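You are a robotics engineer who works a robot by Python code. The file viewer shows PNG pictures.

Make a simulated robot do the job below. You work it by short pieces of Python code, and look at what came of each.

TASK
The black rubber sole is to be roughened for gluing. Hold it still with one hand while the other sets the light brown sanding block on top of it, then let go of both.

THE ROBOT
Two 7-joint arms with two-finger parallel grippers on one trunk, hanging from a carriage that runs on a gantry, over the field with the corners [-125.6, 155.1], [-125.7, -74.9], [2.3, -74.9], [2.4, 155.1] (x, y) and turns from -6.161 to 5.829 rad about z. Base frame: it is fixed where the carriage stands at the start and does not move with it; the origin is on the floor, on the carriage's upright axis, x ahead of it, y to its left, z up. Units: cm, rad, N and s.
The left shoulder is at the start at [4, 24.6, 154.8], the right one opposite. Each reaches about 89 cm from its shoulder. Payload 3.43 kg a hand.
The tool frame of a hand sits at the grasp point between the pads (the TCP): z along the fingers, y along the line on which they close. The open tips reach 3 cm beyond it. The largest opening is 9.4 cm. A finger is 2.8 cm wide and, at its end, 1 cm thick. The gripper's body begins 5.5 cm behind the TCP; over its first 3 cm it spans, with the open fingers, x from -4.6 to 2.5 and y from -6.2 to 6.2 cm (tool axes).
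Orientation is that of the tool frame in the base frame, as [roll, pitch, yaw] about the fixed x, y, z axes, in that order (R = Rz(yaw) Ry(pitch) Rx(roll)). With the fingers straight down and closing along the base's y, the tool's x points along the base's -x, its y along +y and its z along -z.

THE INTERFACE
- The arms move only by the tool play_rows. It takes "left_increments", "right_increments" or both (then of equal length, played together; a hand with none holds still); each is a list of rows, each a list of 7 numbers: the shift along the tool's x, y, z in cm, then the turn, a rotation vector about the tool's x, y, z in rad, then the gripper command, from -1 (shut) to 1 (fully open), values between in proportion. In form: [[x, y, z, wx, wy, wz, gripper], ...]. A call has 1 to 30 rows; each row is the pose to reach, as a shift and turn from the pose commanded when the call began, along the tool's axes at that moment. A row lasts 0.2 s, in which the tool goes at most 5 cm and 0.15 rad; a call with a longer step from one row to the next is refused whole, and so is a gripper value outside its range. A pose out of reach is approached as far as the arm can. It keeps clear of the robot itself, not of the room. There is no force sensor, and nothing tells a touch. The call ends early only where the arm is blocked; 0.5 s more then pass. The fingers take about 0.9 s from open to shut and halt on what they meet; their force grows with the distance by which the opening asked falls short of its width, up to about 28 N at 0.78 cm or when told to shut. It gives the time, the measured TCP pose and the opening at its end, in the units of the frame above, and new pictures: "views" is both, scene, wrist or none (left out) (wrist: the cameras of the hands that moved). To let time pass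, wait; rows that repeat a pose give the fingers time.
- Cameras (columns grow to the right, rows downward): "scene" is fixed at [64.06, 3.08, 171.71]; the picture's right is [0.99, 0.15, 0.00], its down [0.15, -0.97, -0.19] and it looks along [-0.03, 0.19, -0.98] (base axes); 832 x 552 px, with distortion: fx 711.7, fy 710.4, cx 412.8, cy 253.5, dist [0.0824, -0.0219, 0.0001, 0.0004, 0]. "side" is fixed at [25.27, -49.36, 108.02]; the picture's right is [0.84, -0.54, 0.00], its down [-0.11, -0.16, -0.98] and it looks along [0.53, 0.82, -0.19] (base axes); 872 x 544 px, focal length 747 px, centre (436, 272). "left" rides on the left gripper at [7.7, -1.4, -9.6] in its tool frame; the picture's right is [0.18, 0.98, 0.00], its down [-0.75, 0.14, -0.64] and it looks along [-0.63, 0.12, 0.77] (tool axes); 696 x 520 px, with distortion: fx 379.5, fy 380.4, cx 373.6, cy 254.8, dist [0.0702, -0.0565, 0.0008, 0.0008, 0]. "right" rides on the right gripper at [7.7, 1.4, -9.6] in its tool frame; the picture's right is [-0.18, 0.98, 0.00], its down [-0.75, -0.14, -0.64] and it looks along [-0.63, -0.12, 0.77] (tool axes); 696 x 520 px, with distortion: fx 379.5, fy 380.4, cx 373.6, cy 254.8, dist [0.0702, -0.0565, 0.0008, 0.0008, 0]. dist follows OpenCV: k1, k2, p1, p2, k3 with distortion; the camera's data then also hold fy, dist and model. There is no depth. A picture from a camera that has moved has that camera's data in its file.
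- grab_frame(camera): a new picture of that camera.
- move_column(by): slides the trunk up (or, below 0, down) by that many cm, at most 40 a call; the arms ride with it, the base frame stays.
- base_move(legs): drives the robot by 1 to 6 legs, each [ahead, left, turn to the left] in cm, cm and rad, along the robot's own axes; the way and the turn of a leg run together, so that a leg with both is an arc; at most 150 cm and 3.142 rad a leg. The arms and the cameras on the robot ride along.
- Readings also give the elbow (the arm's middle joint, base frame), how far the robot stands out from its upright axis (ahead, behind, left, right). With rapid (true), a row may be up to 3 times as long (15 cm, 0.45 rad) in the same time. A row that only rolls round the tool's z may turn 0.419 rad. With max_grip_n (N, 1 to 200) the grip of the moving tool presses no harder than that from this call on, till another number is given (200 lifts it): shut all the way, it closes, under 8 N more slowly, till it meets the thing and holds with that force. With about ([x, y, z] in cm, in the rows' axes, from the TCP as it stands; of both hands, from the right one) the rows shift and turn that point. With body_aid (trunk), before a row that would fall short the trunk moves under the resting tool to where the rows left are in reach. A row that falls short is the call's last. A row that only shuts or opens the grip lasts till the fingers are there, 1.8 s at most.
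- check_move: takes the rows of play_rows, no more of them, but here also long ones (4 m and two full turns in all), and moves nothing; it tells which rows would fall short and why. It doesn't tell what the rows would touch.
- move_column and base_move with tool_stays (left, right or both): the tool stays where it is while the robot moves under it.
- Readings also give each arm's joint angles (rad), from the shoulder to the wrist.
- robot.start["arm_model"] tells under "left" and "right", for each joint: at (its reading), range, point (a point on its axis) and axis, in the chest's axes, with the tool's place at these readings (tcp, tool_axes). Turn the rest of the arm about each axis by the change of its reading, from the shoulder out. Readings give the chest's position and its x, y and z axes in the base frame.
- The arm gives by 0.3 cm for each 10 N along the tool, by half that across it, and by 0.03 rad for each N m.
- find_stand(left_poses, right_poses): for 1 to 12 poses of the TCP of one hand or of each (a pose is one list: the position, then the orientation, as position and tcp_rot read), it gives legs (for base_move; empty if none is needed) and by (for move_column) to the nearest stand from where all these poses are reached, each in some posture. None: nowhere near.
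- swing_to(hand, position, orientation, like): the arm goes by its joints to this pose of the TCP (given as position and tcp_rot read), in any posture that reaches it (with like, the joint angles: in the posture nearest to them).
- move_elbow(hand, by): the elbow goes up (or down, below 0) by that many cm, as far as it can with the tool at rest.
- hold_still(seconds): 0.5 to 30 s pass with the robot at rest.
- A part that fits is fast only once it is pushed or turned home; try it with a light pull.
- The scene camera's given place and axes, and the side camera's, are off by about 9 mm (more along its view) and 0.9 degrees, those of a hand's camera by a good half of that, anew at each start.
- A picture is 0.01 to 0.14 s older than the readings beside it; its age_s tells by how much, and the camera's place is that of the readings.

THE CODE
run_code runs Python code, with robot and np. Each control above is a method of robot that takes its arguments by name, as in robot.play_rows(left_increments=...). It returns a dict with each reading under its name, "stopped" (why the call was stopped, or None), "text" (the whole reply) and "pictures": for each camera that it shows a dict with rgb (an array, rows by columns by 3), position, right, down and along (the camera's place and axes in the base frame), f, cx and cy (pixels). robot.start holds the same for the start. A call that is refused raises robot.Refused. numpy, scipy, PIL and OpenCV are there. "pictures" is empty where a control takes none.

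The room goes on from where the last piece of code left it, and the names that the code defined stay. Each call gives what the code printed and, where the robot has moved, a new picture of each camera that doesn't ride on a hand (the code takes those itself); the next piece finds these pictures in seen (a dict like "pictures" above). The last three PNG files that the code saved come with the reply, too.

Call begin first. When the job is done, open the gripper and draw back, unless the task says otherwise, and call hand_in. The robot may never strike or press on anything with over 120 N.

Request:
begin()

```text
The code runs in /workdir/runs/start0.
t: 0.0
left_position: [52.79, 34.02, 106.73]
left_tcp_rot: [3.141, -0.001, -3.142]
left_width: 9.37
left_joint angles: [0.314, 0.068, 0.141, 1.395, 0.143, -1.716, -0.297]
left_elbow: [17.41, 27.33, 123.6]
right_position: [51.82, -9.16, 104.55]
right_tcp_rot: [-3.141, 0.0, 3.142]
right_width: 9.39
right_joint angles: [0.319, -0.101, -0.291, 1.314, -0.024, -1.649, 0.333]
right_elbow: [17.64, -20.32, 124.08]
trunk travel left (down, up): [-78.1, 0.0]
robot x, y, heading: [0.06, -0.1, 0.001]
stands out: [57.7, 9.4, 40.2, 30.9]
chest position: [0.05, -0.07, 154.71]
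chest axes: [[1.0, 0.0, 0.0], [0.0, 1.0, 0.0], [0.0, 0.0, 1.0]]
at 0 s; pictures: scene, side
```

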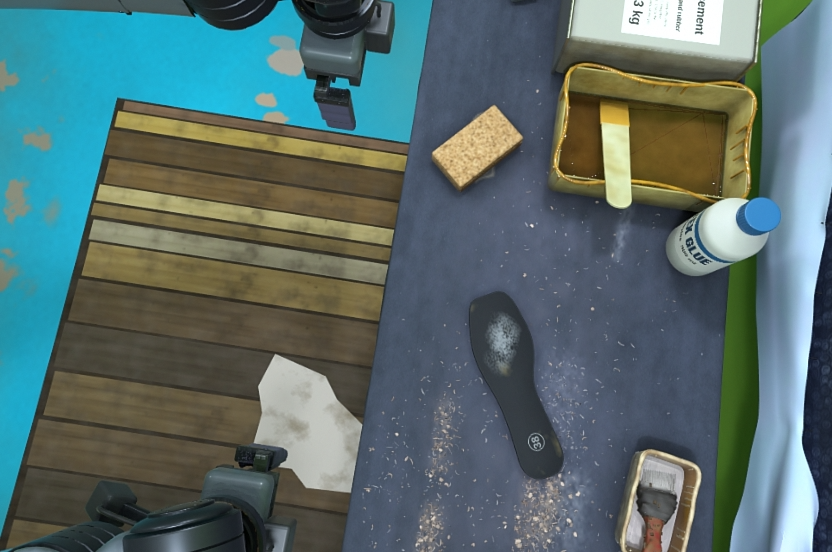

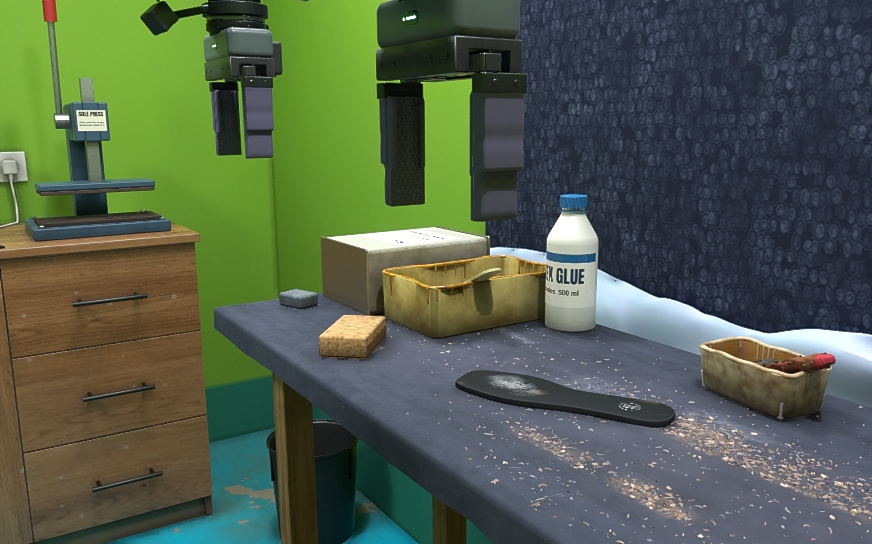

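```python
import numpy as np, cv2, json
from PIL import Image
s=robot.start
print(s.keys())
for k,v in s.items():
    if k not in('pictures','text'): print(k,v)
for k,p in s['pictures'].items():
    print(k,{a:b for a,b in p.items() if a!='rgb'})
for c in ['left','right']:
    r=robot.grab_frame(camera=c)
    p=r['pictures'][c]
    print(c,{a:b for a,b in p.items() if a!='rgb'})
    Image.fromarray(p['rgb']).save(c+'.png')
```

```text
dict_keys(['stopped', 'text', 't', 'left_position', 'left_tcp_rot', 'left_width', 'left_joint angles', 'left_elbow', 'right_position', 'right_tcp_rot', 'right_width', 'right_joint angles', 'right_elbow', 'trunk travel left (down, up)', 'robot x, y, heading', 'stands out', 'chest position', 'chest axes', 'pictures', 'arm_model'])
stopped None
t 0.0
left_position [52.79, 34.02, 106.73]
left_tcp_rot [3.141, -0.001, -3.142]
left_width 9.37
left_joint angles [0.314, 0.068, 0.141, 1.395, 0.143, -1.716, -0.297]
left_elbow [17.41, 27.33, 123.6]
right_position [51.82, -9.16, 104.55]
right_tcp_rot [-3.141, 0.0, 3.142]
right_width 9.39
right_joint angles [0.319, -0.101, -0.291, 1.314, -0.024, -1.649, 0.333]
right_elbow [17.64, -20.32, 124.08]
trunk travel left (down, up) [-78.1, 0.0]
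robot x, y, heading [0.06, -0.1, 0.001]
stands out [57.7, 9.4, 40.2, 30.9]
chest position [0.05, -0.07, 154.71]
chest axes [[1.0, 0.0, 0.0], [0.0, 1.0, 0.0], [0.0, 0.0, 1.0]]
arm_model {'left': {'at': [0.31346, 0.06789, 0.1412, 1.39382, 0.14277, -1.71496, -0.29671], 'range': [[-1.15192, 2.96706], [-0.40143, 2.56563], [-2.56563, 2.56563], [0.03491, 2.51327], [-1.46608, 1.46608], [-2.00713, 2.00713], [-3.00197, 3.00197]], 'point': [[4.0, 17.32, 0.0], [4.0, 24.62, 0.0], [7.13, 25.31, -9.64], [17.36, 27.36, -31.17], [45.48, 31.74, -30.24], [52.88, 34.0, -29.11], [52.88, 34.0, -34.61]], 'axis': [[0.0, -1.0, 0.0], [0.9513, 0.0, 0.3083], [-0.3076, -0.0679, 0.9491], [0.1546, -0.9878, -0.0205], [-0.1375, -0.0421, 0.9896], [0.2923, -0.9563, 0.0], [-0.0001, -0.0001, 1.0]], 'slides': [False, False, False, False, False, False, False], 'tcp': [52.88, 34.0, -48.11], 'tool_axes': [[-1.0, 0.0, -0.0001], [0.0, 1.0, 0.0001], [0.0001, 0.0001, -1.0]]}, 'right': {'at': [0.3194, -0.10158, -0.29147, 1.31493, -0.02513, -1.64951, 0.33301], 'range': [[-1.15192, 2.96706], [-0.40143, 2.56563], [-2.56563, 2.56563], [0.03491, 2.51327], [-1.46608, 1.46608], [-2.00713, 2.00713], [-3.00197, 3.00197]], 'point': [[4.0, -17.32, 0.0], [4.0, -24.62, 0.0], [7.17, -23.59, -9.6], [17.4, -20.29, -30.97], [44.52, -11.66, -31.86], [51.88, -9.11, -31.25], [51.88, -9.11, -36.75]], 'axis': [[0.0, -1.0, 0.0], [-0.9494, 0.0, -0.314], [0.3124, 0.1014, -0.9445], [0.3032, -0.9529, -0.002], [0.0744, 0.0257, -0.9969], [0.3269, -0.945, 0.0], [0.0001, 0.0, -1.0]], 'slides': [False, False, False, False, False, False, False], 'tcp': [51.89, -9.11, -50.25], 'tool_axes': [[-1.0, -0.0001, -0.0001], [-0.0001, 1.0, 0.0], [0.0001, 0.0, -1.0]]}}
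scene {'position': array([ 64.06,   3.08, 171.71]), 'right': array([0.989 , 0.1478, 0.    ]), 'down': array([ 0.1452, -0.9715, -0.1871]), 'along': array([-0.0277,  0.1851, -0.9823]), 'f': 711.7, 'cx': 412.8, 'cy': 253.5, 'fy': 710.4, 'dist': array([ 0.0824, -0.0219,  0.0001,  0.0004,  0.    ]), 'model': 'radial', 'age_s': 0.089}
right {'position': array([ 44.24,  -7.61, 114.18]), 'right': array([ 1.842e-01,  9.829e-01, -6.000e-04]), 'down': array([ 0.7535, -0.1408,  0.6422]), 'along': array([ 0.631 , -0.1187, -0.7666]), 'f': 379.5, 'cx': 373.6, 'cy': 254.8, 'fy': 380.4, 'dist': array([ 0.0702, -0.0565,  0.0008,  0.0008,  0.    ]), 'model': 'radial', 'age_s': 0.044}
left {'position': array([ 45.25,  32.54, 116.25]), 'right': array([-1.848e-01,  9.828e-01, -1.000e-04]), 'down': array([0.753 , 0.1417, 0.6425]), 'along': array([ 0.6315,  0.1187, -0.7662]), 'f': 379.5, 'cx': 373.6, 'cy': 254.8, 'fy': 380.4, 'dist': array([ 0.0702, -0.0565,  0.0008,  0.0008,  0.    ]), 'model': 'radial', 'age_s': 0.033}
side {'position': array([ 25.27, -49.36, 108.02]), 'right': array([ 0.8412, -0.5408,  0.    ]), 'down': array([-0.1054, -0.1639, -0.9808]), 'along': array([ 0.5304,  0.825 , -0.1949]), 'f': 747.3, 'cx': 436.0, 'cy': 272.0, 'age_s': 0.056}
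left {'position': array([ 45.25,  32.54, 116.25]), 'right': array([-1.848e-01,  9.828e-01, -1.000e-04]), 'down': array([0.753 , 0.1417, 0.6425]), 'along': array([ 0.6315,  0.1187, -0.7662]), 'f': 379.5, 'cx': 373.6, 'cy': 254.8, 'fy': 380.4, 'dist': array([ 0.0702, -0.0565,  0.0008,  0.0008,  0.    ]), 'model': 'radial', 'age_s': 0.033}
right {'position': array([ 44.24,  -7.61, 114.18]), 'right': array([ 1.842e-01,  9.829e-01, -6.000e-04]), 'down': array([ 0.7535, -0.1408,  0.6422]), 'along': array([ 0.631 , -0.1187, -0.7666]), 'f': 379.5, 'cx': 373.6, 'cy': 254.8, 'fy': 380.4, 'dist': array([ 0.0702, -0.0565,  0.0008,  0.0008,  0.    ]), 'model': 'radial', 'age_s': 0.044}
at 0 s; pictures: left.png, right.png
```

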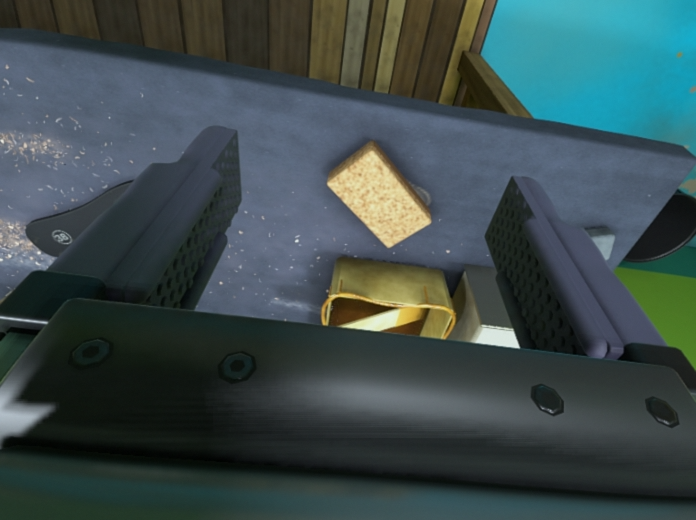

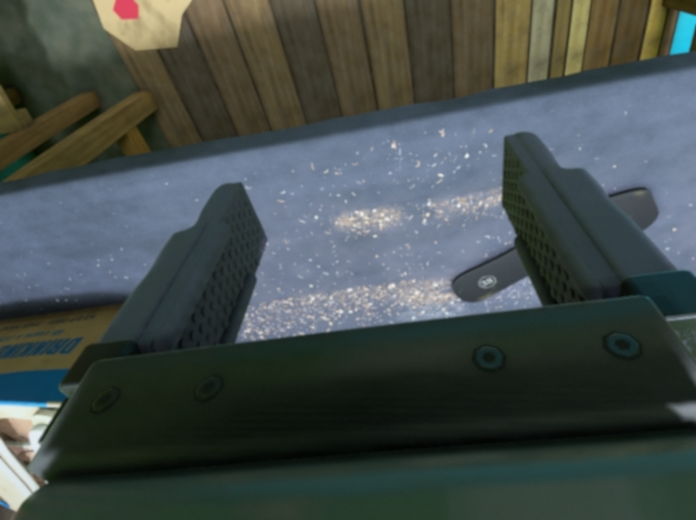

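```python
from scipy.spatial.transform import Rotation as Rot
def ray(p,u,v):
    fx=p['f'];fy=p.get('fy',fx)
    K=np.array([[fx,0,p['cx']],[0,fy,p['cy']],[0,0,1.]])
    d=p.get('dist',None)
    d=np.zeros(5) if d is None else np.array(d,float)
    n=cv2.undistortPoints(np.array([[[u,v]]],float),K,d)[0,0]
    w=n[0]*np.array(p['right'])+n[1]*np.array(p['down'])+np.array(p['along'])
    return np.array(p['position'],float),w/np.linalg.norm(w)
def onz(p,u,v,z):
    o,w=ray(p,u,v); return o+w*(z-o[2])/w[2]
def proj(p,X):
    X=np.atleast_2d(np.array(X,float))-p['position']
    c=np.stack([X@p['right'],X@p['down'],X@p['along']],1)
    fx=p['f'];fy=p.get('fy',fx)
    K=np.array([[fx,0,p['cx']],[0,fy,p['cy']],[0,0,1.]])
    d=p.get('dist',None)
    d=np.zeros(5) if d is None else np.array(d,float)
    return cv2.projectPoints(c,np.zeros(3),np.zeros(3),K,d)[0][:,0]
def tri(obs):
    A=np.zeros((3,3));b=np.zeros(3);rs=[]
    for p,u,v in obs:
        o,w=ray(p,u,v);M=np.eye(3)-np.outer(w,w);A+=M;b+=M@o;rs.append((o,M))
    X=np.linalg.solve(A,b)
    return X,[round(float(np.linalg.norm(M@(X-o))),2) for o,M in rs]
def crop(p,x0,y0,x1,y1,k=6,name=None):
    im=Image.fromarray(p['rgb']).crop((x0,y0,x1,y1)).resize(((x1-x0)*k,(y1-y0)*k),Image.BICUBIC)
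    a=np.array(im)
    for x in range((x0//20+1)*20,x1,20):
        X=int((x-x0+.5)*k); cv2.line(a,(X,0),(X,8),(255,0,0),1); cv2.putText(a,str(x),(X-12,20),0,.4,(255,60,60),1)
    for y in range((y0//20+1)*20,y1,20):
        Y=int((y-y0+.5)*k); cv2.line(a,(0,Y),(8,Y),(255,0,0),1); cv2.putText(a,str(y),(10,Y+4),0,.4,(255,60,60),1)
    if name: Image.fromarray(a).save(name)
    return a
P0=dict(s['pictures'])
for c in ['left','right']:
    P0[c]=robot.grab_frame(camera=c)['pictures'][c]
crop(P0['scene'],410,85,550,205,6,'a.png')
crop(P0['side'],300,295,410,375,8,'b.png')
crop(P0['left'],310,125,450,260,6,'c.png')
```

```text
at 0 s; pictures: a.png, b.png, c.png
```

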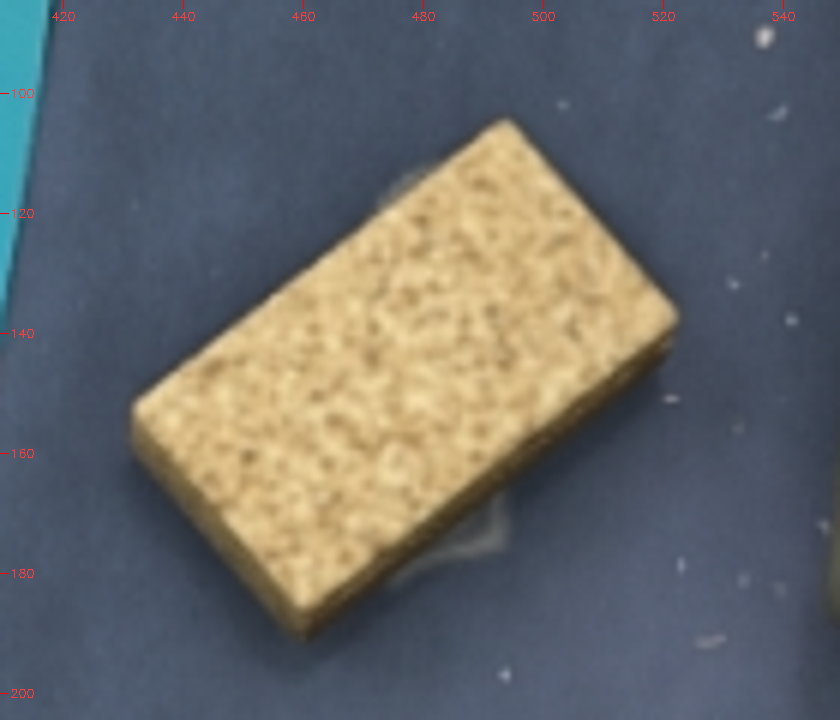

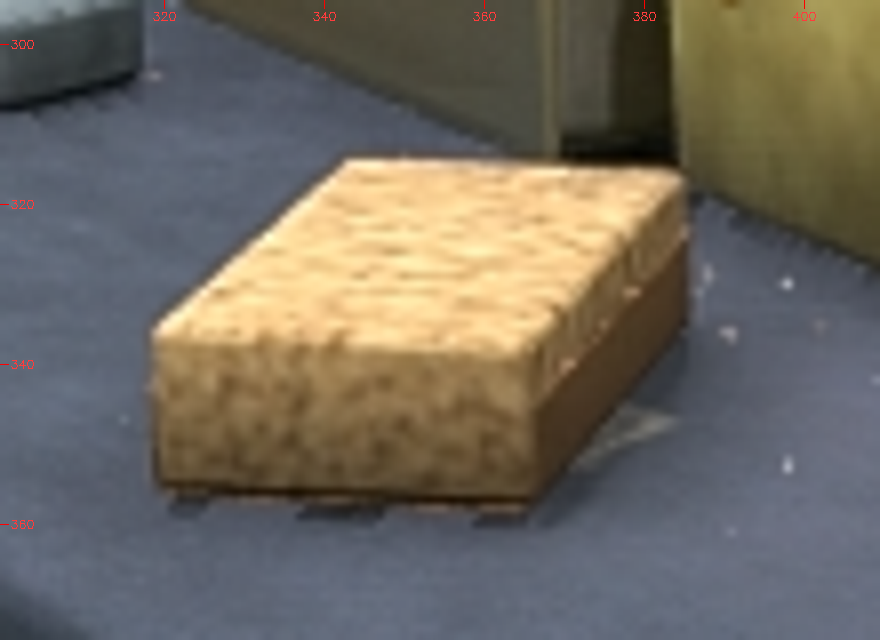

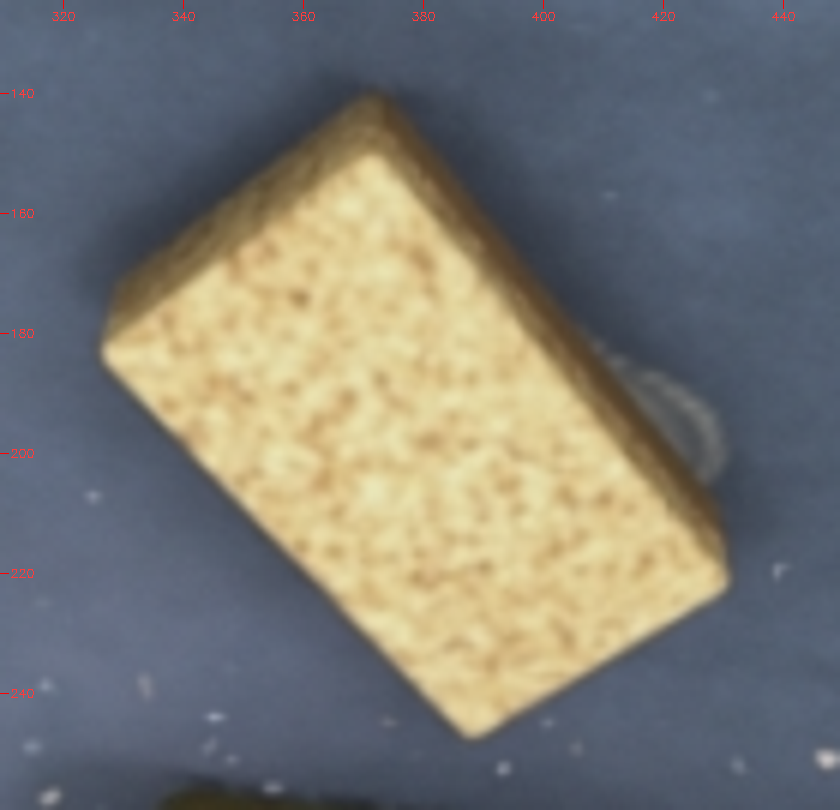

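```python
sc,sd,lf,rt=P0['scene'],P0['side'],P0['left'],P0['right']
cs={'A':[(431.5,152.5),(318.5,336.5),(372,150)],'B':[(494,104),(342.5,314.3),(431.5,221.5)],'C':[(523,137),(385,316),(388,248)],'D':[(459.5,186),(366,339),(326.5,183)]}
B={}
for k,v in cs.items():
    X,e=tri([(sc,*v[0]),(sd,*v[1]),(lf,*v[2])]);B[k]=X;print(k,X.round(2),e)
    print('   ',tri([(sc,*v[0]),(sd,*v[1])]),tri([(sc,*v[0]),(lf,*v[2])]),tri([(sd,*v[1]),(lf,*v[2])]))
for a,b in ['AB','BC','CD','DA']: print(a,b,np.linalg.norm(B[a]-B[b]))
crop(sc,440,275,600,495,4,'a.png')
crop(sd,440,350,700,440,4,'b.png')
crop(rt,430,170,680,320,4,'c.png')
```

```text
A [61.62 34.73 81.34] [0.78, 0.46, 0.83]
    (array([61.71942908, 33.91011611, 81.95366292]), [0.27, 0.27]) (array([62.04316675, 35.25360533, 78.60992928]), [0.36, 0.36]) (array([61.48954103, 35.21151122, 81.48090508]), [0.5, 0.5])
B [68.81 42.76 81.39] [0.91, 0.54, 0.96]
    (array([68.904245  , 41.78659602, 82.08561351]), [0.35, 0.35]) (array([69.51263011, 43.63370147, 78.75911634]), [0.56, 0.56]) (array([68.64216052, 43.2728465 , 81.52487387]), [0.6, 0.6])
C [73.37 38.75 81.37] [0.88, 0.56, 0.92]
    (array([73.31830998, 37.7448155 , 82.12301253]), [0.3, 0.3]) (array([74.04619515, 39.2968697 , 79.20858149]), [0.57, 0.57]) (array([73.30321023, 39.31944516, 81.44964371]), [0.58, 0.58])
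D [66.1  30.71 81.24] [0.7, 0.56, 0.84]
    (array([66.11028606, 29.85902875, 81.95602224]), [0.14, 0.14]) (array([66.49124945, 30.98756859, 79.06874667]), [0.38, 0.38]) (array([66.0834756 , 31.20871721, 81.3185634 ]), [0.58, 0.58])
A B 10.783870957459778
B C 6.0680109253898875
C D 10.838976061232403
D A 6.02372847723788
at 0 s; pictures: a.png, b.png, c.png
```

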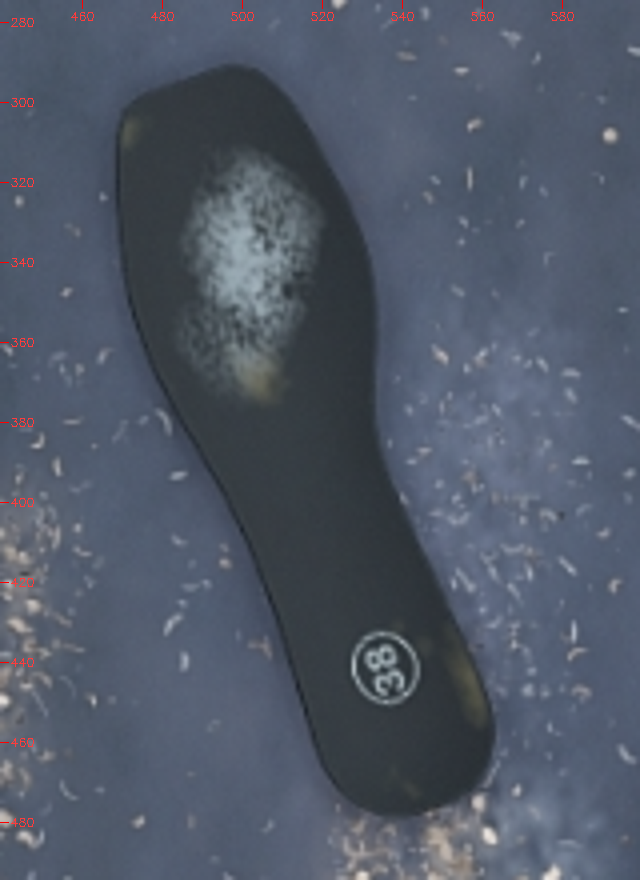

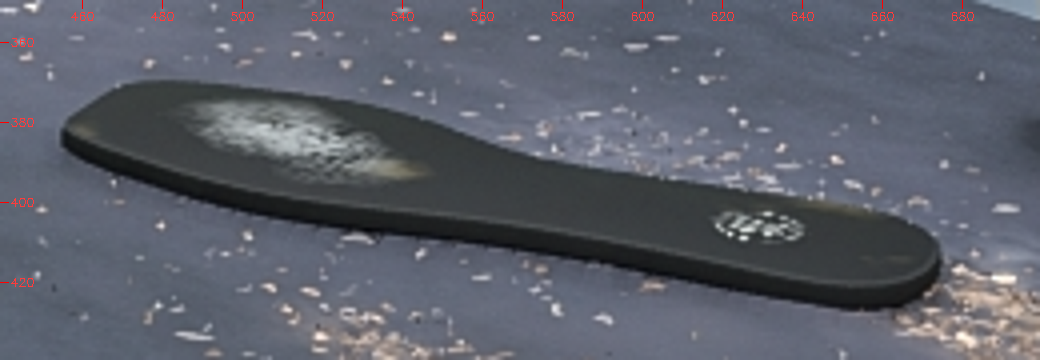

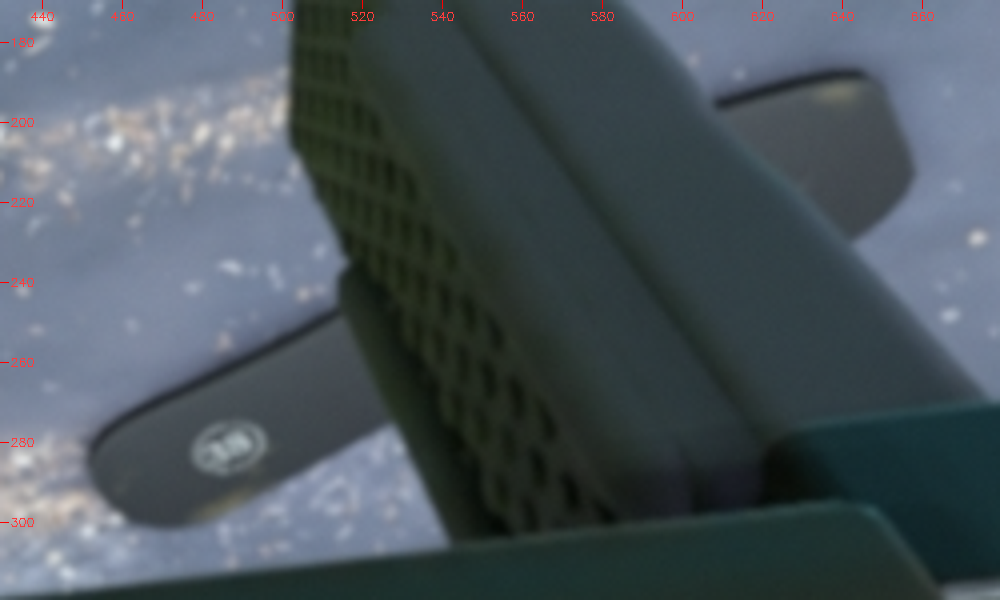

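```python
crop(lf,10,160,160,270,5,'a.png')
o38=[(sc,535.7,441.3),(sd,629,406),(rt,486.7,281.3),(lf,62,237.5)]
print(tri(o38))
import itertools
for i,j in itertools.combinations(range(4),2): print(i,j,tri([o38[i],o38[j]]))
ot=[(sc,472,306),(sd,461,382),(rt,639,192.5)]
print(tri(ot))
for z in (78.5,79,79.5):
    print(z)
    for uv in [(469,303),(500,291),(470,345),(533,345),(500,405),(537,392),(519,462),(563,458),(538,478),(535.7,441.3),(502,340)]:
        print('  ',uv,onz(sc,*uv,z).round(1))
```

```text
(array([8.01757122e+01, 6.76537902e-02, 7.93976595e+01]), [0.96, 0.64, 0.35, 0.77])
0 1 (array([79.77435659, -0.65705997, 80.42636314]), [0.27, 0.27])
0 2 (array([79.96013836, -0.33247959, 79.42350454]), [0.58, 0.58])
0 3 (array([80.8296417 , -0.57721845, 77.86336268]), [0.56, 0.56])
1 2 (array([ 7.96413885e+01, -2.72971303e-02,  7.99948205e+01]), [0.38, 0.38])
1 3 (array([80.44199497,  0.67271456, 79.43545042]), [0.48, 0.48])
2 3 (array([80.5785959 ,  0.39408966, 78.60312868]), [0.01, 0.01])
(array([69.73972492, 14.88422559, 80.01405429]), [0.4, 0.19, 0.5])
78.5
   (469, 303) [69.7 15.2 78.5]
   (500, 291) [73.5 17.4 78.5]
   (470, 345) [70.6  9.8 78.5]
   (533, 345) [78.6 11.  78.5]
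   (500, 405) [75.3  2.8 78.5]
   (537, 392) [79.8  5.1 78.5]
   (519, 462) [78.5 -3.7 78.5]
   (563, 458) [83.9 -2.4 78.5]
   (538, 478) [81.1 -5.2 78.5]
   (535.7, 441.3) [80.3 -0.9 78.5]
   (502, 340) [74.6 11.  78.5]
79
   (469, 303) [69.7 15.1 79. ]
   (500, 291) [73.5 17.3 79. ]
   (470, 345) [70.5  9.7 79. ]
   (533, 345) [78.6 10.9 79. ]
   (500, 405) [75.3  2.8 79. ]
   (537, 392) [79.7  5.1 79. ]
   (519, 462) [78.4 -3.7 79. ]
   (563, 458) [83.8 -2.4 79. ]
   (538, 478) [81.  -5.2 79. ]
   (535.7, 441.3) [80.2 -0.9 79. ]
   (502, 340) [74.5 11.  79. ]
79.5
   (469, 303) [69.7 15.  79.5]
   (500, 291) [73.4 17.2 79.5]
   (470, 345) [70.5  9.7 79.5]
   (533, 345) [78.5 10.9 79.5]
   (500, 405) [75.2  2.8 79.5]
   (537, 392) [79.6  5.1 79.5]
   (519, 462) [78.4 -3.7 79.5]
   (563, 458) [83.7 -2.3 79.5]
   (538, 478) [80.9 -5.2 79.5]
   (535.7, 441.3) [80.1 -0.9 79.5]
   (502, 340) [74.5 10.9 79.5]
at 0 s; pictures: a.png
```

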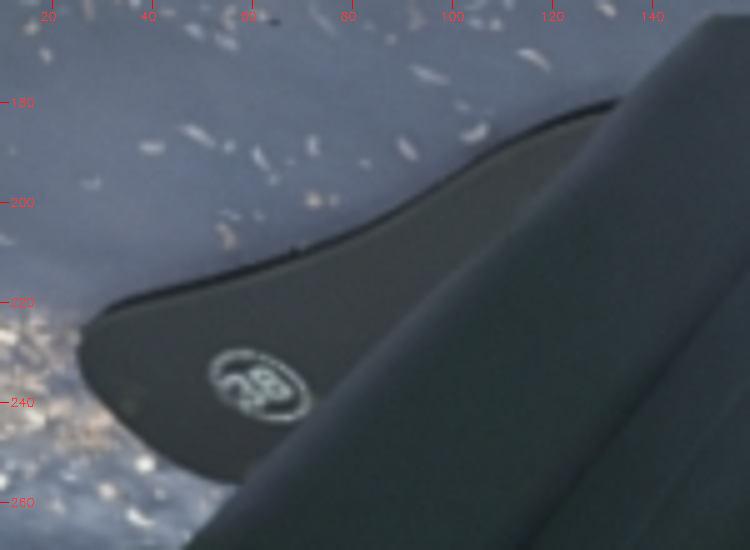

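```python
from scipy.optimize import least_squares
AM=s['arm_model']
def fk(h,q):
    m=AM[h];R=np.eye(3);t=np.zeros(3);pts=[]
    for i in range(7):
        a=np.array(m['axis'][i]);a/=np.linalg.norm(a);p=np.array(m['point'][i])
        pts.append(R@p+t)
        Ri=Rot.from_rotvec(a*(q[i]-m['at'][i])).as_matrix()
        t=R@(p-Ri@p)+t;R=R@Ri
    return R@np.array(m['tcp'])+t,R@np.array(m['tool_axes']).T,np.array(pts)
def Rz(a): return Rot.from_euler('z',a).as_matrix()
R0=np.diag([-1.,1,-1])
def toolR(turn_deg,tilt_deg=0,tilt_dir_deg=0):
    d=np.radians(tilt_dir_deg)
    ax=np.array([np.sin(d),-np.cos(d),0])
    return Rot.from_rotvec(ax*np.radians(tilt_deg)).as_matrix()@Rz(np.radians(turn_deg))@R0
print(toolR(0,30,0)[:,2])
def ik(h,P,R,base,q0=None):
    bx,by,bh,bz=base
    Pc=Rz(-bh)@(np.array(P)-[bx,by,bz]);Rc=Rz(-bh)@R
    rg=np.array(AM[h]['range']);q0=np.array(AM[h]['at']) if q0 is None else np.array(q0)
    def f(q):
        p,r,_=fk(h,q);return np.r_[p-Pc,20*Rot.from_matrix(r.T@Rc).as_rotvec(),0.02*(q-q0)]
    r=least_squares(f,np.clip(q0,rg[:,0]+.06,rg[:,1]-.06),bounds=(rg[:,0]+.05,rg[:,1]-.05))
    return r.x,np.linalg.norm(r.fun[:6])
def pose(P,R): return list(map(float,P))+list(map(float,Rot.from_matrix(R).as_euler('xyz')))
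Lp=[pose([67.5,36.7,82.5],toolR(48)),pose([74,10.5,83],toolR(-65)),pose([74,10.5,92],toolR(-65))]
for tilt in (30,45):
    Rr=toolR(25+90,tilt,25); tip=np.array([80.8,-2,79.5]); Pp=tip-3*Rr[:,2]
    r=robot.find_stand(left_poses=Lp,right_poses=[pose(Pp,Rr)]);print(tilt,r['text'])
for bh in (0,-.1,-.2):
  for by in (-5,0,5,10):
    base=(2,by,bh,108)
    q,e=ik('left',[74,10.5,83],toolR(-65),base)
    out=f'{bh} {by} L e={e:.2f} q4={q[3]:.2f} |'
    for tilt in (35,45,55):
        Rr=toolR(115,tilt,20); Pp=tip-3*Rr[:,2]
        q,e=ik('right',Pp,Rr,base); out+=f' R{tilt} e={e:.2f} q4={q[3]:.2f}'
    print(out)
```

```text
[ 0.5        0.        -0.8660254]
30 legs: None
by: None
45 legs: None
by: None
0 -5 L e=0.00 q4=0.57 | R35 e=0.00 q4=0.58 R45 e=0.00 q4=0.85 R55 e=0.00 q4=1.02
0 0 L e=0.00 q4=0.42 | R35 e=0.00 q4=0.71 R45 e=0.00 q4=0.95 R55 e=0.00 q4=1.11
0 5 L e=0.45 q4=0.18 | R35 e=0.00 q4=0.79 R45 e=0.00 q4=1.02 R55 e=0.00 q4=1.17
0 10 L e=1.54 q4=0.18 | R35 e=0.00 q4=0.83 R45 e=0.00 q4=1.05 R55 e=0.00 q4=1.20
-0.1 -5 L e=0.00 q4=0.83 | R35 e=0.48 q4=0.29 R45 e=0.00 q4=0.62 R55 e=0.00 q4=0.84
-0.1 0 L e=0.00 q4=0.76 | R35 e=0.00 q4=0.45 R45 e=0.00 q4=0.76 R55 e=0.00 q4=0.95
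-0.1 5 L e=0.00 q4=0.63 | R35 e=0.00 q4=0.57 R45 e=0.00 q4=0.84 R55 e=0.00 q4=1.02
-0.1 10 L e=0.00 q4=0.37 | R35 e=0.00 q4=0.64 R45 e=0.00 q4=0.89 R55 e=0.00 q4=1.06
-0.2 -5 L e=0.46 q4=1.02 | R35 e=3.22 q4=0.40 R45 e=0.88 q4=0.39 R55 e=0.00 q4=0.60
-0.2 0 L e=0.00 q4=0.97 | R35 e=1.46 q4=0.32 R45 e=0.00 q4=0.49 R55 e=0.00 q4=0.75
-0.2 5 L e=0.00 q4=0.88 | R35 e=0.00 q4=0.25 R45 e=0.00 q4=0.61 R55 e=0.00 q4=0.83
-0.2 10 L e=0.00 q4=0.74 | R35 e=0.00 q4=0.37 R45 e=0.00 q4=0.67 R55 e=0.00 q4=0.88
at 0 s; pictures: scene, side
```

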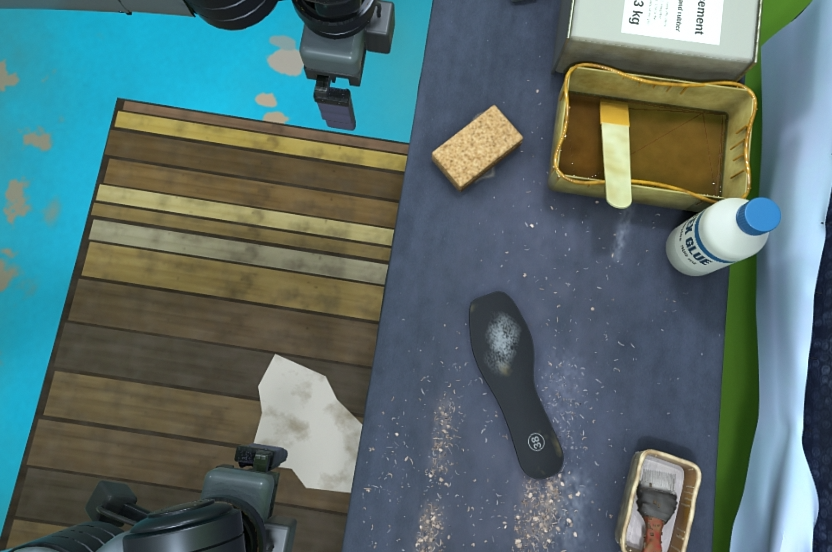

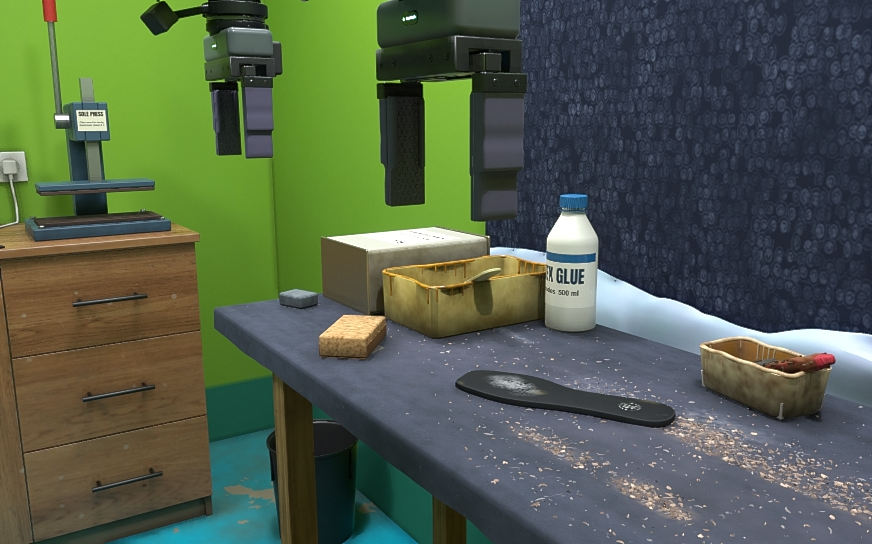

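```python
ST=dict(s)
def upd(r,show=True):
    for k,v in r.items():
        if k not in('pictures','text'): ST[k]=v
    if show:
        print('t',ST['t'],'stopped',r.get('stopped'),'base',ST['robot x, y, heading'],'chest z',ST['chest position'][2])
        for h in('left','right'):
            print(' ',h,ST[h+'_position'],ST[h+'_tcp_rot'],'w',ST[h+'_width'],'q',ST[h+'_joint angles'],'elb',ST[h+'_elbow'])
    return r
def cur(h): return np.array(ST[h+'_position'],float),Rot.from_euler('xyz',ST[h+'_tcp_rot']).as_matrix()
G={'left':1.,'right':1.}
def mkrows(h,P,R=None,g=None,v=2.5,w=0.11,n=None,frm=None):
    p0,r0=cur(h) if frm is None else frm
    R=r0 if R is None else R
    g=G[h] if g is None else g
    d=r0.T@(np.array(P,float)-p0);rv=Rot.from_matrix(r0.T@R).as_rotvec()
    if n is None: n=int(max(2,np.ceil(np.linalg.norm(d)/v),np.ceil(np.linalg.norm(rv)/w)))
    n=min(n,30)
    return [[float(x) for x in np.r_[d*(i+1)/n,rv*(i+1)/n,g]] for i in range(n)]
def chk(h,P,R=None,**k):
    r=robot.check_move(**{h+'_increments':mkrows(h,P,R,**k)});print(r['text']);return r
def go(h,P,R=None,g=None,show=True,extra={},**k):
    rows=mkrows(h,P,R,g,**k)
    if g is not None: G[h]=g
    return upd(robot.play_rows(**{h+'_increments':rows},**extra),show)
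def snap(c,name=None):
    p=robot.grab_frame(camera=c)['pictures'][c]
    if name: Image.fromarray(p['rgb']).save(name)
    return p
r=upd(robot.base_move(legs=[[1.9,-1,-0.08]]))
r=upd(robot.move_column(by=-22,tool_stays='both'))
print(r['text'])
```

```text
t 1.0 stopped None base [1.87, -1.15, -0.081] chest z 154.82
  left [57.2, 28.74, 106.64] [3.14, 0.0, 3.062] w 9.37 q [0.314, 0.068, 0.141, 1.393, 0.143, -1.716, -0.297] elb [21.27, 24.95, 123.8]
  right [52.81, -14.3, 104.62] [3.14, 0.002, 3.061] w 9.39 q [0.319, -0.103, -0.291, 1.316, -0.026, -1.649, 0.333] elb [17.53, -22.6, 123.63]
t 1.9 stopped None base [1.86, -1.15, -0.081] chest z 153.92
  left [57.19, 28.65, 106.77] [-3.141, 0.0, 3.062] w 9.37 q [0.316, 0.073, 0.127, 1.414, 0.185, -1.74, -0.326] elb [21.66, 24.95, 122.88]
  right [52.73, -14.24, 104.45] [-3.141, 0.002, 3.061] w 9.39 q [0.319, -0.101, -0.293, 1.34, -0.016, -1.674, 0.326] elb [17.66, -22.87, 122.89]
t: 1.9
left_position: [57.19, 28.65, 106.77]
left_tcp_rot: [-3.141, 0.0, 3.062]
left_width: 9.37
left_joint angles: [0.316, 0.073, 0.127, 1.414, 0.185, -1.74, -0.326]
left_elbow: [21.66, 24.95, 122.88]
left hand out of reach, approached as far as the arm can: row 1
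right_position: [52.73, -14.24, 104.45]
right_tcp_rot: [-3.141, 0.002, 3.061]
right_width: 9.39
right_joint angles: [0.319, -0.101, -0.293, 1.34, -0.016, -1.674, 0.326]
right_elbow: [17.66, -22.87, 122.89]
trunk travel left (down, up): [-77.2, 0.9]
robot x, y, heading: [1.86, -1.15, -0.081]
stands out: [57.8, 9.4, 40.2, 30.9]
chest position: [1.9, -0.99, 153.92]
chest axes: [[0.9968, -0.08, 0.0], [0.08, 0.9968, 0.0], [0.0, 0.0, 1.0]]
at 2 s; pictures: scene, side
```

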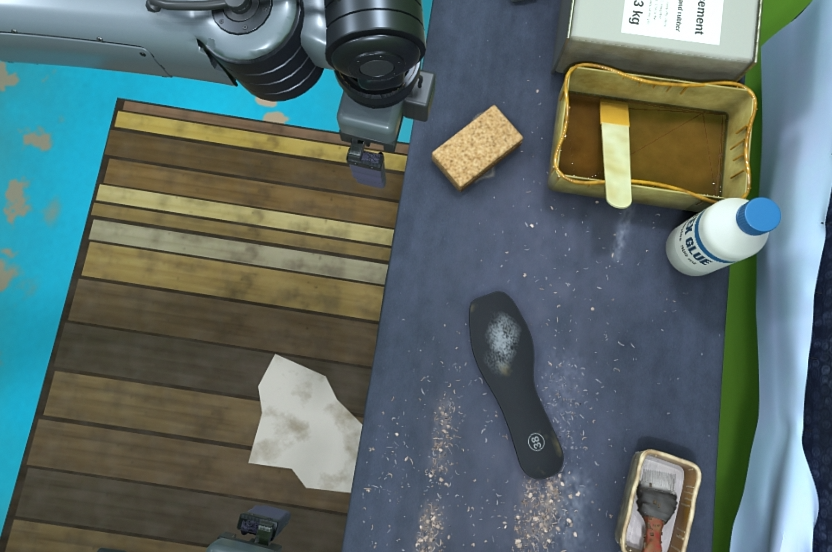

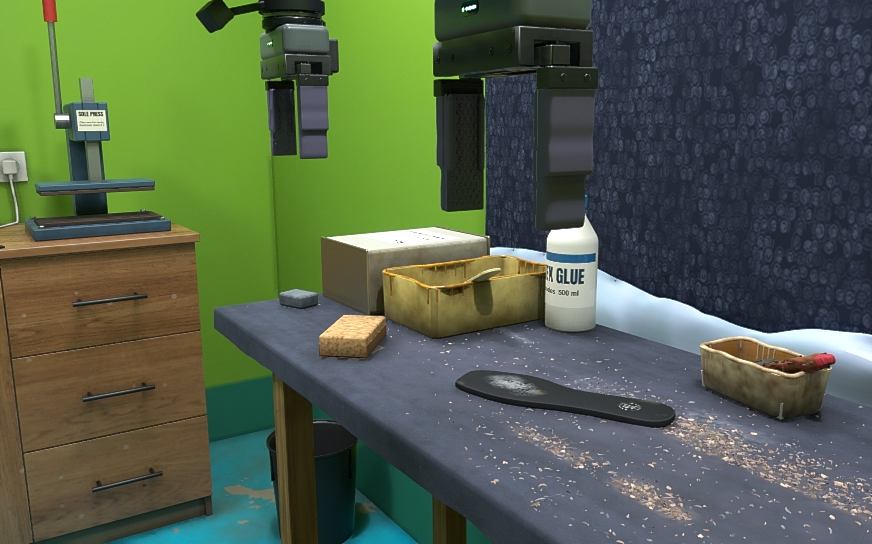

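```python
p,R=cur('left')
print('up');chk('left',p+[0,0,20],R)
print('turn');chk('left',p,toolR(48))
print('turn-65');chk('left',p,toolR(-65))
print('over block');chk('left',[67.5,36.7,100],toolR(48))
p,R=cur('right')
print('R up');chk('right',p+[0,0,20],R)
print('R tilt');chk('right',p,toolR(10,40,10))
```

```text
up
left hand would fall short: row 2, 3, 4, 5, 6, 7, 8 (row 2: the arm would meet the robot's body; short by 2.4 cm and 0.0 rad; another posture of the arm reaches the last pose; with body_aid the robot looks for a place from which the rows are in reach)
turn
every row is in reach
turn-65
every row is in reach
over block
left hand would fall short: row 9 (row 9: the arm is stretched; short by 0.4 cm and 0.017 rad; the last pose is in reach with the trunk moved by -15.0 cm; with body_aid the robot looks for a place from which the rows are in reach)
R up
right hand would fall short: row 6, 7, 8, 9 (row 6: the arm would meet the robot's body; short by 0.6 cm and 0.0 rad; another posture of the arm reaches the last pose; with body_aid the robot looks for a place from which the rows are in reach)
R tilt
every row is in reach
at 2 s; pictures: scene, side
```

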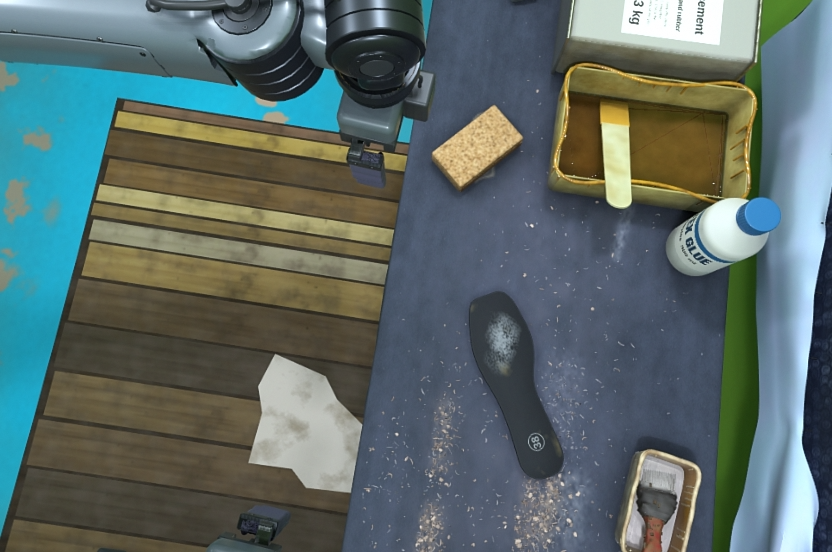

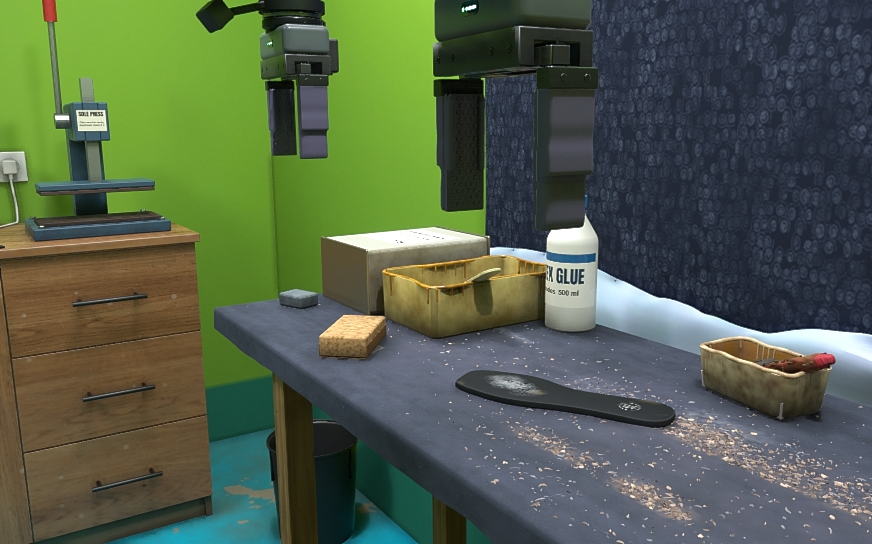

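```python
np.set_printoptions(precision=2,suppress=True,linewidth=160)
tip=np.array([80.6,-1.5,79.5])
for bz in (110,115,120):
  base=(1.9,-1.0,-0.08,bz)
  print('bz',bz)
  q,e=ik('left',[74,10.5,83],toolR(-65),base);print(' L place',q,round(e,2))
  q,e=ik('left',[74,10.5,88],toolR(-65),base);print(' L hover',q,round(e,2))
  for tilt,d in ((40,5),(40,25),(40,40),(45,25),(45,35)):
    Rr=toolR(d+180,tilt,d);Pp=tip-3*Rr[:,2]
    for q7 in (-2.7,2.7):
        q0=np.array([1.0,0,-.3,.7,0,-.8,q7])
        q,e=ik('right',Pp,Rr,base,q0)
        if e<1.5: print('  R',tilt,d,q,round(e,2))
```

```text
bz 110
 L place [ 1.09 -0.09 -0.    0.7  -0.18 -1.79 -0.8 ] 0.0
 L hover [ 1.14 -0.1   0.02  0.74 -0.18 -1.89 -0.8 ] 0.0
  R 40 5 [ 1.01 -0.28 -0.48  0.68 -0.01 -1.03 -2.72] 0.0
  R 40 25 [ 1.03 -0.23 -0.3   0.65 -0.38 -0.95 -2.87] 0.0
  R 40 25 [ 0.97 -0.35 -0.06  0.71 -0.02 -1.02  2.92] 0.0
  R 40 40 [ 1.29 -0.21 -0.3   0.17 -0.64 -0.66 -2.95] 0.05
  R 40 40 [ 1.07 -0.32  0.12  0.53 -0.26 -1.01  2.78] 0.0
  R 45 25 [ 0.95 -0.19 -0.34  0.77 -0.38 -0.89 -2.84] 0.0
  R 45 25 [ 0.88 -0.35 -0.06  0.81 -0.04 -0.97  2.91] 0.0
  R 45 35 [ 1.03 -0.18 -0.25  0.63 -0.56 -0.81 -2.92] 0.0
  R 45 35 [ 0.94 -0.33  0.06  0.73 -0.24 -0.98  2.85] 0.0
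bz 115
 L place [ 1.07 -0.09 -0.03  0.61 -0.16 -1.67 -0.81] 0.0
 L hover [ 1.09 -0.09 -0.    0.7  -0.18 -1.79 -0.8 ] 0.0
  R 40 5 [ 1.02 -0.3  -0.49  0.51  0.02 -0.89 -2.73] 0.0
  R 40 25 [ 1.03 -0.24 -0.33  0.5  -0.32 -0.81 -2.91] 0.0
  R 40 25 [ 0.98 -0.34 -0.05  0.56 -0.02 -0.88  2.91] 0.0
  R 40 40 [ 1.22 -0.21 -0.38  0.18 -0.58 -0.56 -2.95] 0.88
  R 40 40 [ 1.15 -0.31  0.19  0.25 -0.17 -0.83  2.64] 0.0
  R 45 25 [ 0.95 -0.2  -0.38  0.64 -0.32 -0.76 -2.87] 0.0
  R 45 25 [ 0.88 -0.33 -0.06  0.68 -0.06 -0.83  2.92] 0.0
  R 45 35 [ 1.05 -0.18 -0.32  0.46 -0.51 -0.65 -2.95] 0.0
  R 45 35 [ 0.95 -0.3   0.04  0.57 -0.25 -0.83  2.84] 0.0
bz 120
 L place [ 1.09 -0.09 -0.05  0.42 -0.11 -1.51 -0.85] 0.0
 L hover [ 1.07 -0.09 -0.03  0.61 -0.16 -1.67 -0.81] 0.0
  R 40 5 [ 1.1  -0.35 -0.55  0.2  -0.03 -0.65 -2.61] 0.48
  R 40 25 [ 1.12 -0.28 -0.35  0.18 -0.26 -0.57 -2.95] 0.46
  R 40 25 [ 1.11 -0.34  0.04  0.18  0.   -0.63  2.85] 0.24
  R 40 40 [ 1.12 -0.33  0.37  0.18  0.   -0.71  2.36] 1.17
  R 45 25 [ 1.   -0.24 -0.37  0.38 -0.26 -0.57 -2.95] 0.0
  R 45 25 [ 0.95 -0.32 -0.05  0.44 -0.06 -0.65  2.92] 0.0
  R 45 35 [ 1.12 -0.22 -0.43  0.18 -0.45 -0.41 -2.95] 0.7
  R 45 35 [ 1.1  -0.33  0.4   0.18 -0.   -0.61  2.39] 0.07
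at 2 s; pictures: none, as the robot has not moved
```

```python
p,R=cur('left');go('left',p,toolR(48),show=False)
p,R=cur('right');go('right',p+[2,0,0],toolR(100,15,10),show=False)
p,R=cur('right');r=chk('right',p+[4,-2,0],toolR(165,40,10))
if 'every row' in r['text']: go('right',p+[4,-2,0],toolR(165,40,10))
upd(robot.move_column(by=-8))
r=upd(robot.move_column(by=-8,tool_stays='both'))
print([l for l in r['text'].split('\n') if 'reach' in l or 'short' in l])
L1=snap('left','a.png');R1=snap('right','b.png')
```

```text
every row is in reach
t 10.5 stopped None base [1.87, -1.15, -0.081] chest z 153.93
  left [57.27, 28.72, 106.75] [-3.139, 0.001, -2.306] w 9.37 q [0.339, 0.106, 0.012, 1.379, 0.586, -1.745, 0.288] elb [22.29, 25.92, 123.0]
  right [58.7, -16.27, 104.54] [-2.798, -0.62, -0.37] w 9.39 q [0.681, 0.539, -1.22, 1.475, -0.318, -0.773, -1.377] elb [22.71, -42.19, 130.84]
t 12.0 stopped None base [1.87, -1.15, -0.081] chest z 145.98
  left [57.29, 28.6, 98.76] [-3.139, 0.001, -2.306] w 9.37 q [0.337, 0.106, 0.017, 1.381, 0.565, -1.745, 0.304] elb [22.22, 25.74, 115.35]
  right [58.78, -16.24, 96.6] [-2.794, -0.618, -0.374] w 9.39 q [0.677, 0.538, -1.215, 1.473, -0.318, -0.775, -1.381] elb [22.54, -42.6, 122.61]
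t 13.8 stopped None base [1.87, -1.15, -0.081] chest z 138.15
  left [57.3, 28.63, 98.64] [-3.139, 0.001, -2.306] w 9.37 q [0.37, 0.202, -0.063, 1.55, 0.571, -1.969, 0.365] elb [23.14, 28.63, 108.51]
  right [58.75, -16.18, 96.52] [-2.794, -0.618, -0.374] w 9.39 q [0.702, 0.579, -1.058, 1.655, -0.597, -0.895, -1.234] elb [22.78, -44.05, 116.26]
[]
at 14 s; pictures: scene, side, a.png, b.png
```

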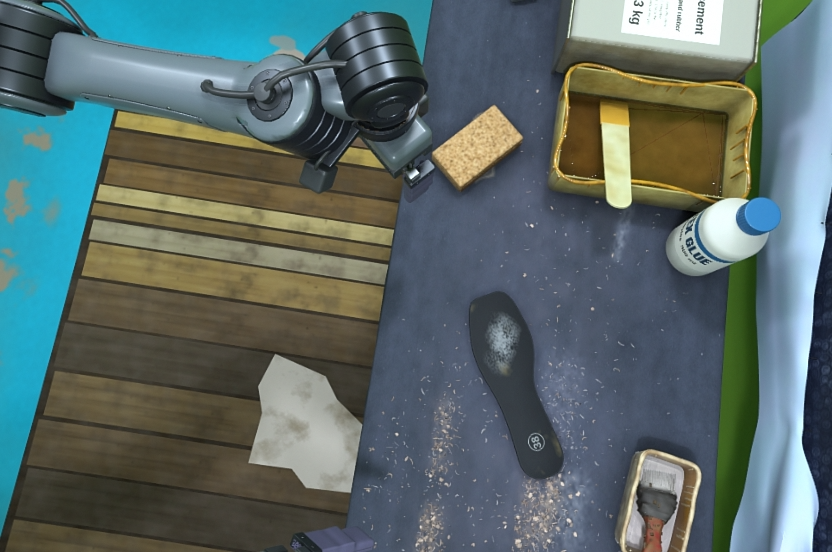

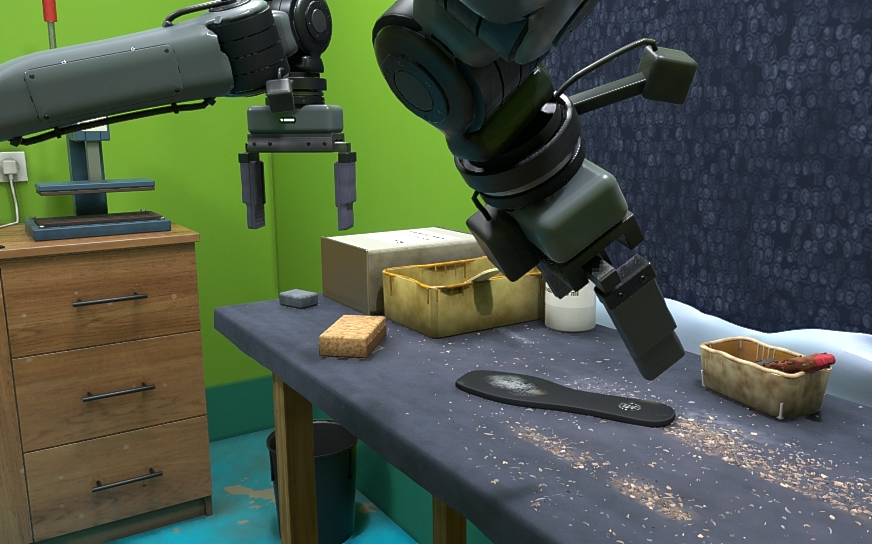

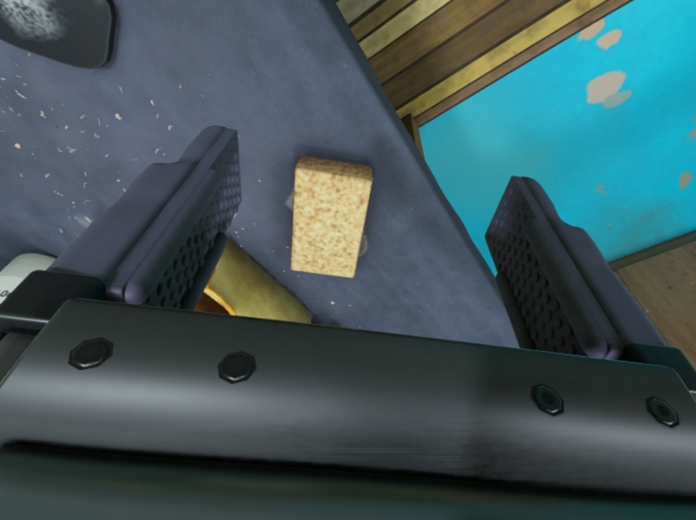

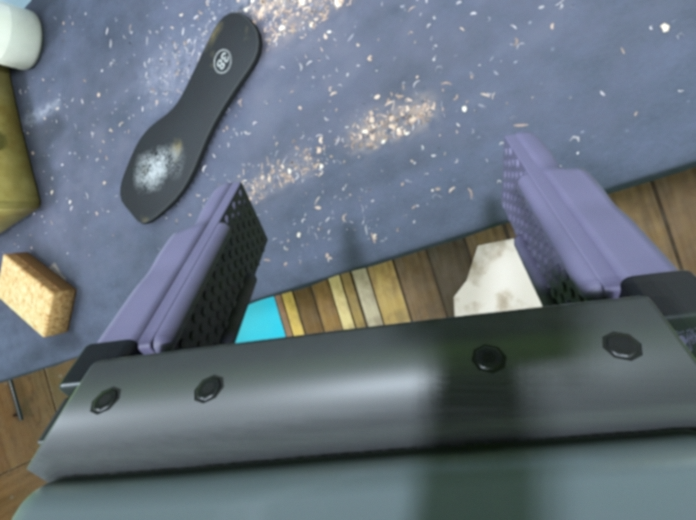

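```python
r=chk('left',[66.5,35.7,93],toolR(48))
if 'every row' in r['text']: go('left',[66.5,35.7,93],toolR(48))
L2=snap('left','a.png')
crop(L1,270,135,400,295,5,'b.png')
print([proj(L2,B[k]) for k in B])
```

```text
every row is in reach
t 15.6 stopped None base [1.86, -1.15, -0.081] chest z 138.15
  left [66.4, 35.72, 92.96] [3.135, 0.002, -2.3] w 9.37 q [0.695, 0.161, 0.164, 0.878, 0.436, -1.593, 0.258] elb [31.6, 26.87, 114.7]
  right [58.7, -16.26, 96.55] [-2.794, -0.618, -0.374] w 9.39 q [0.702, 0.579, -1.058, 1.655, -0.597, -0.895, -1.234] elb [22.78, -44.05, 116.26]
[array([[445.2 ,  49.94]]), array([[395.81, 225.57]]), array([[306.27, 212.07]]), array([[324.05,  22.87]])]
at 16 s; pictures: scene, side, a.png, b.png
```

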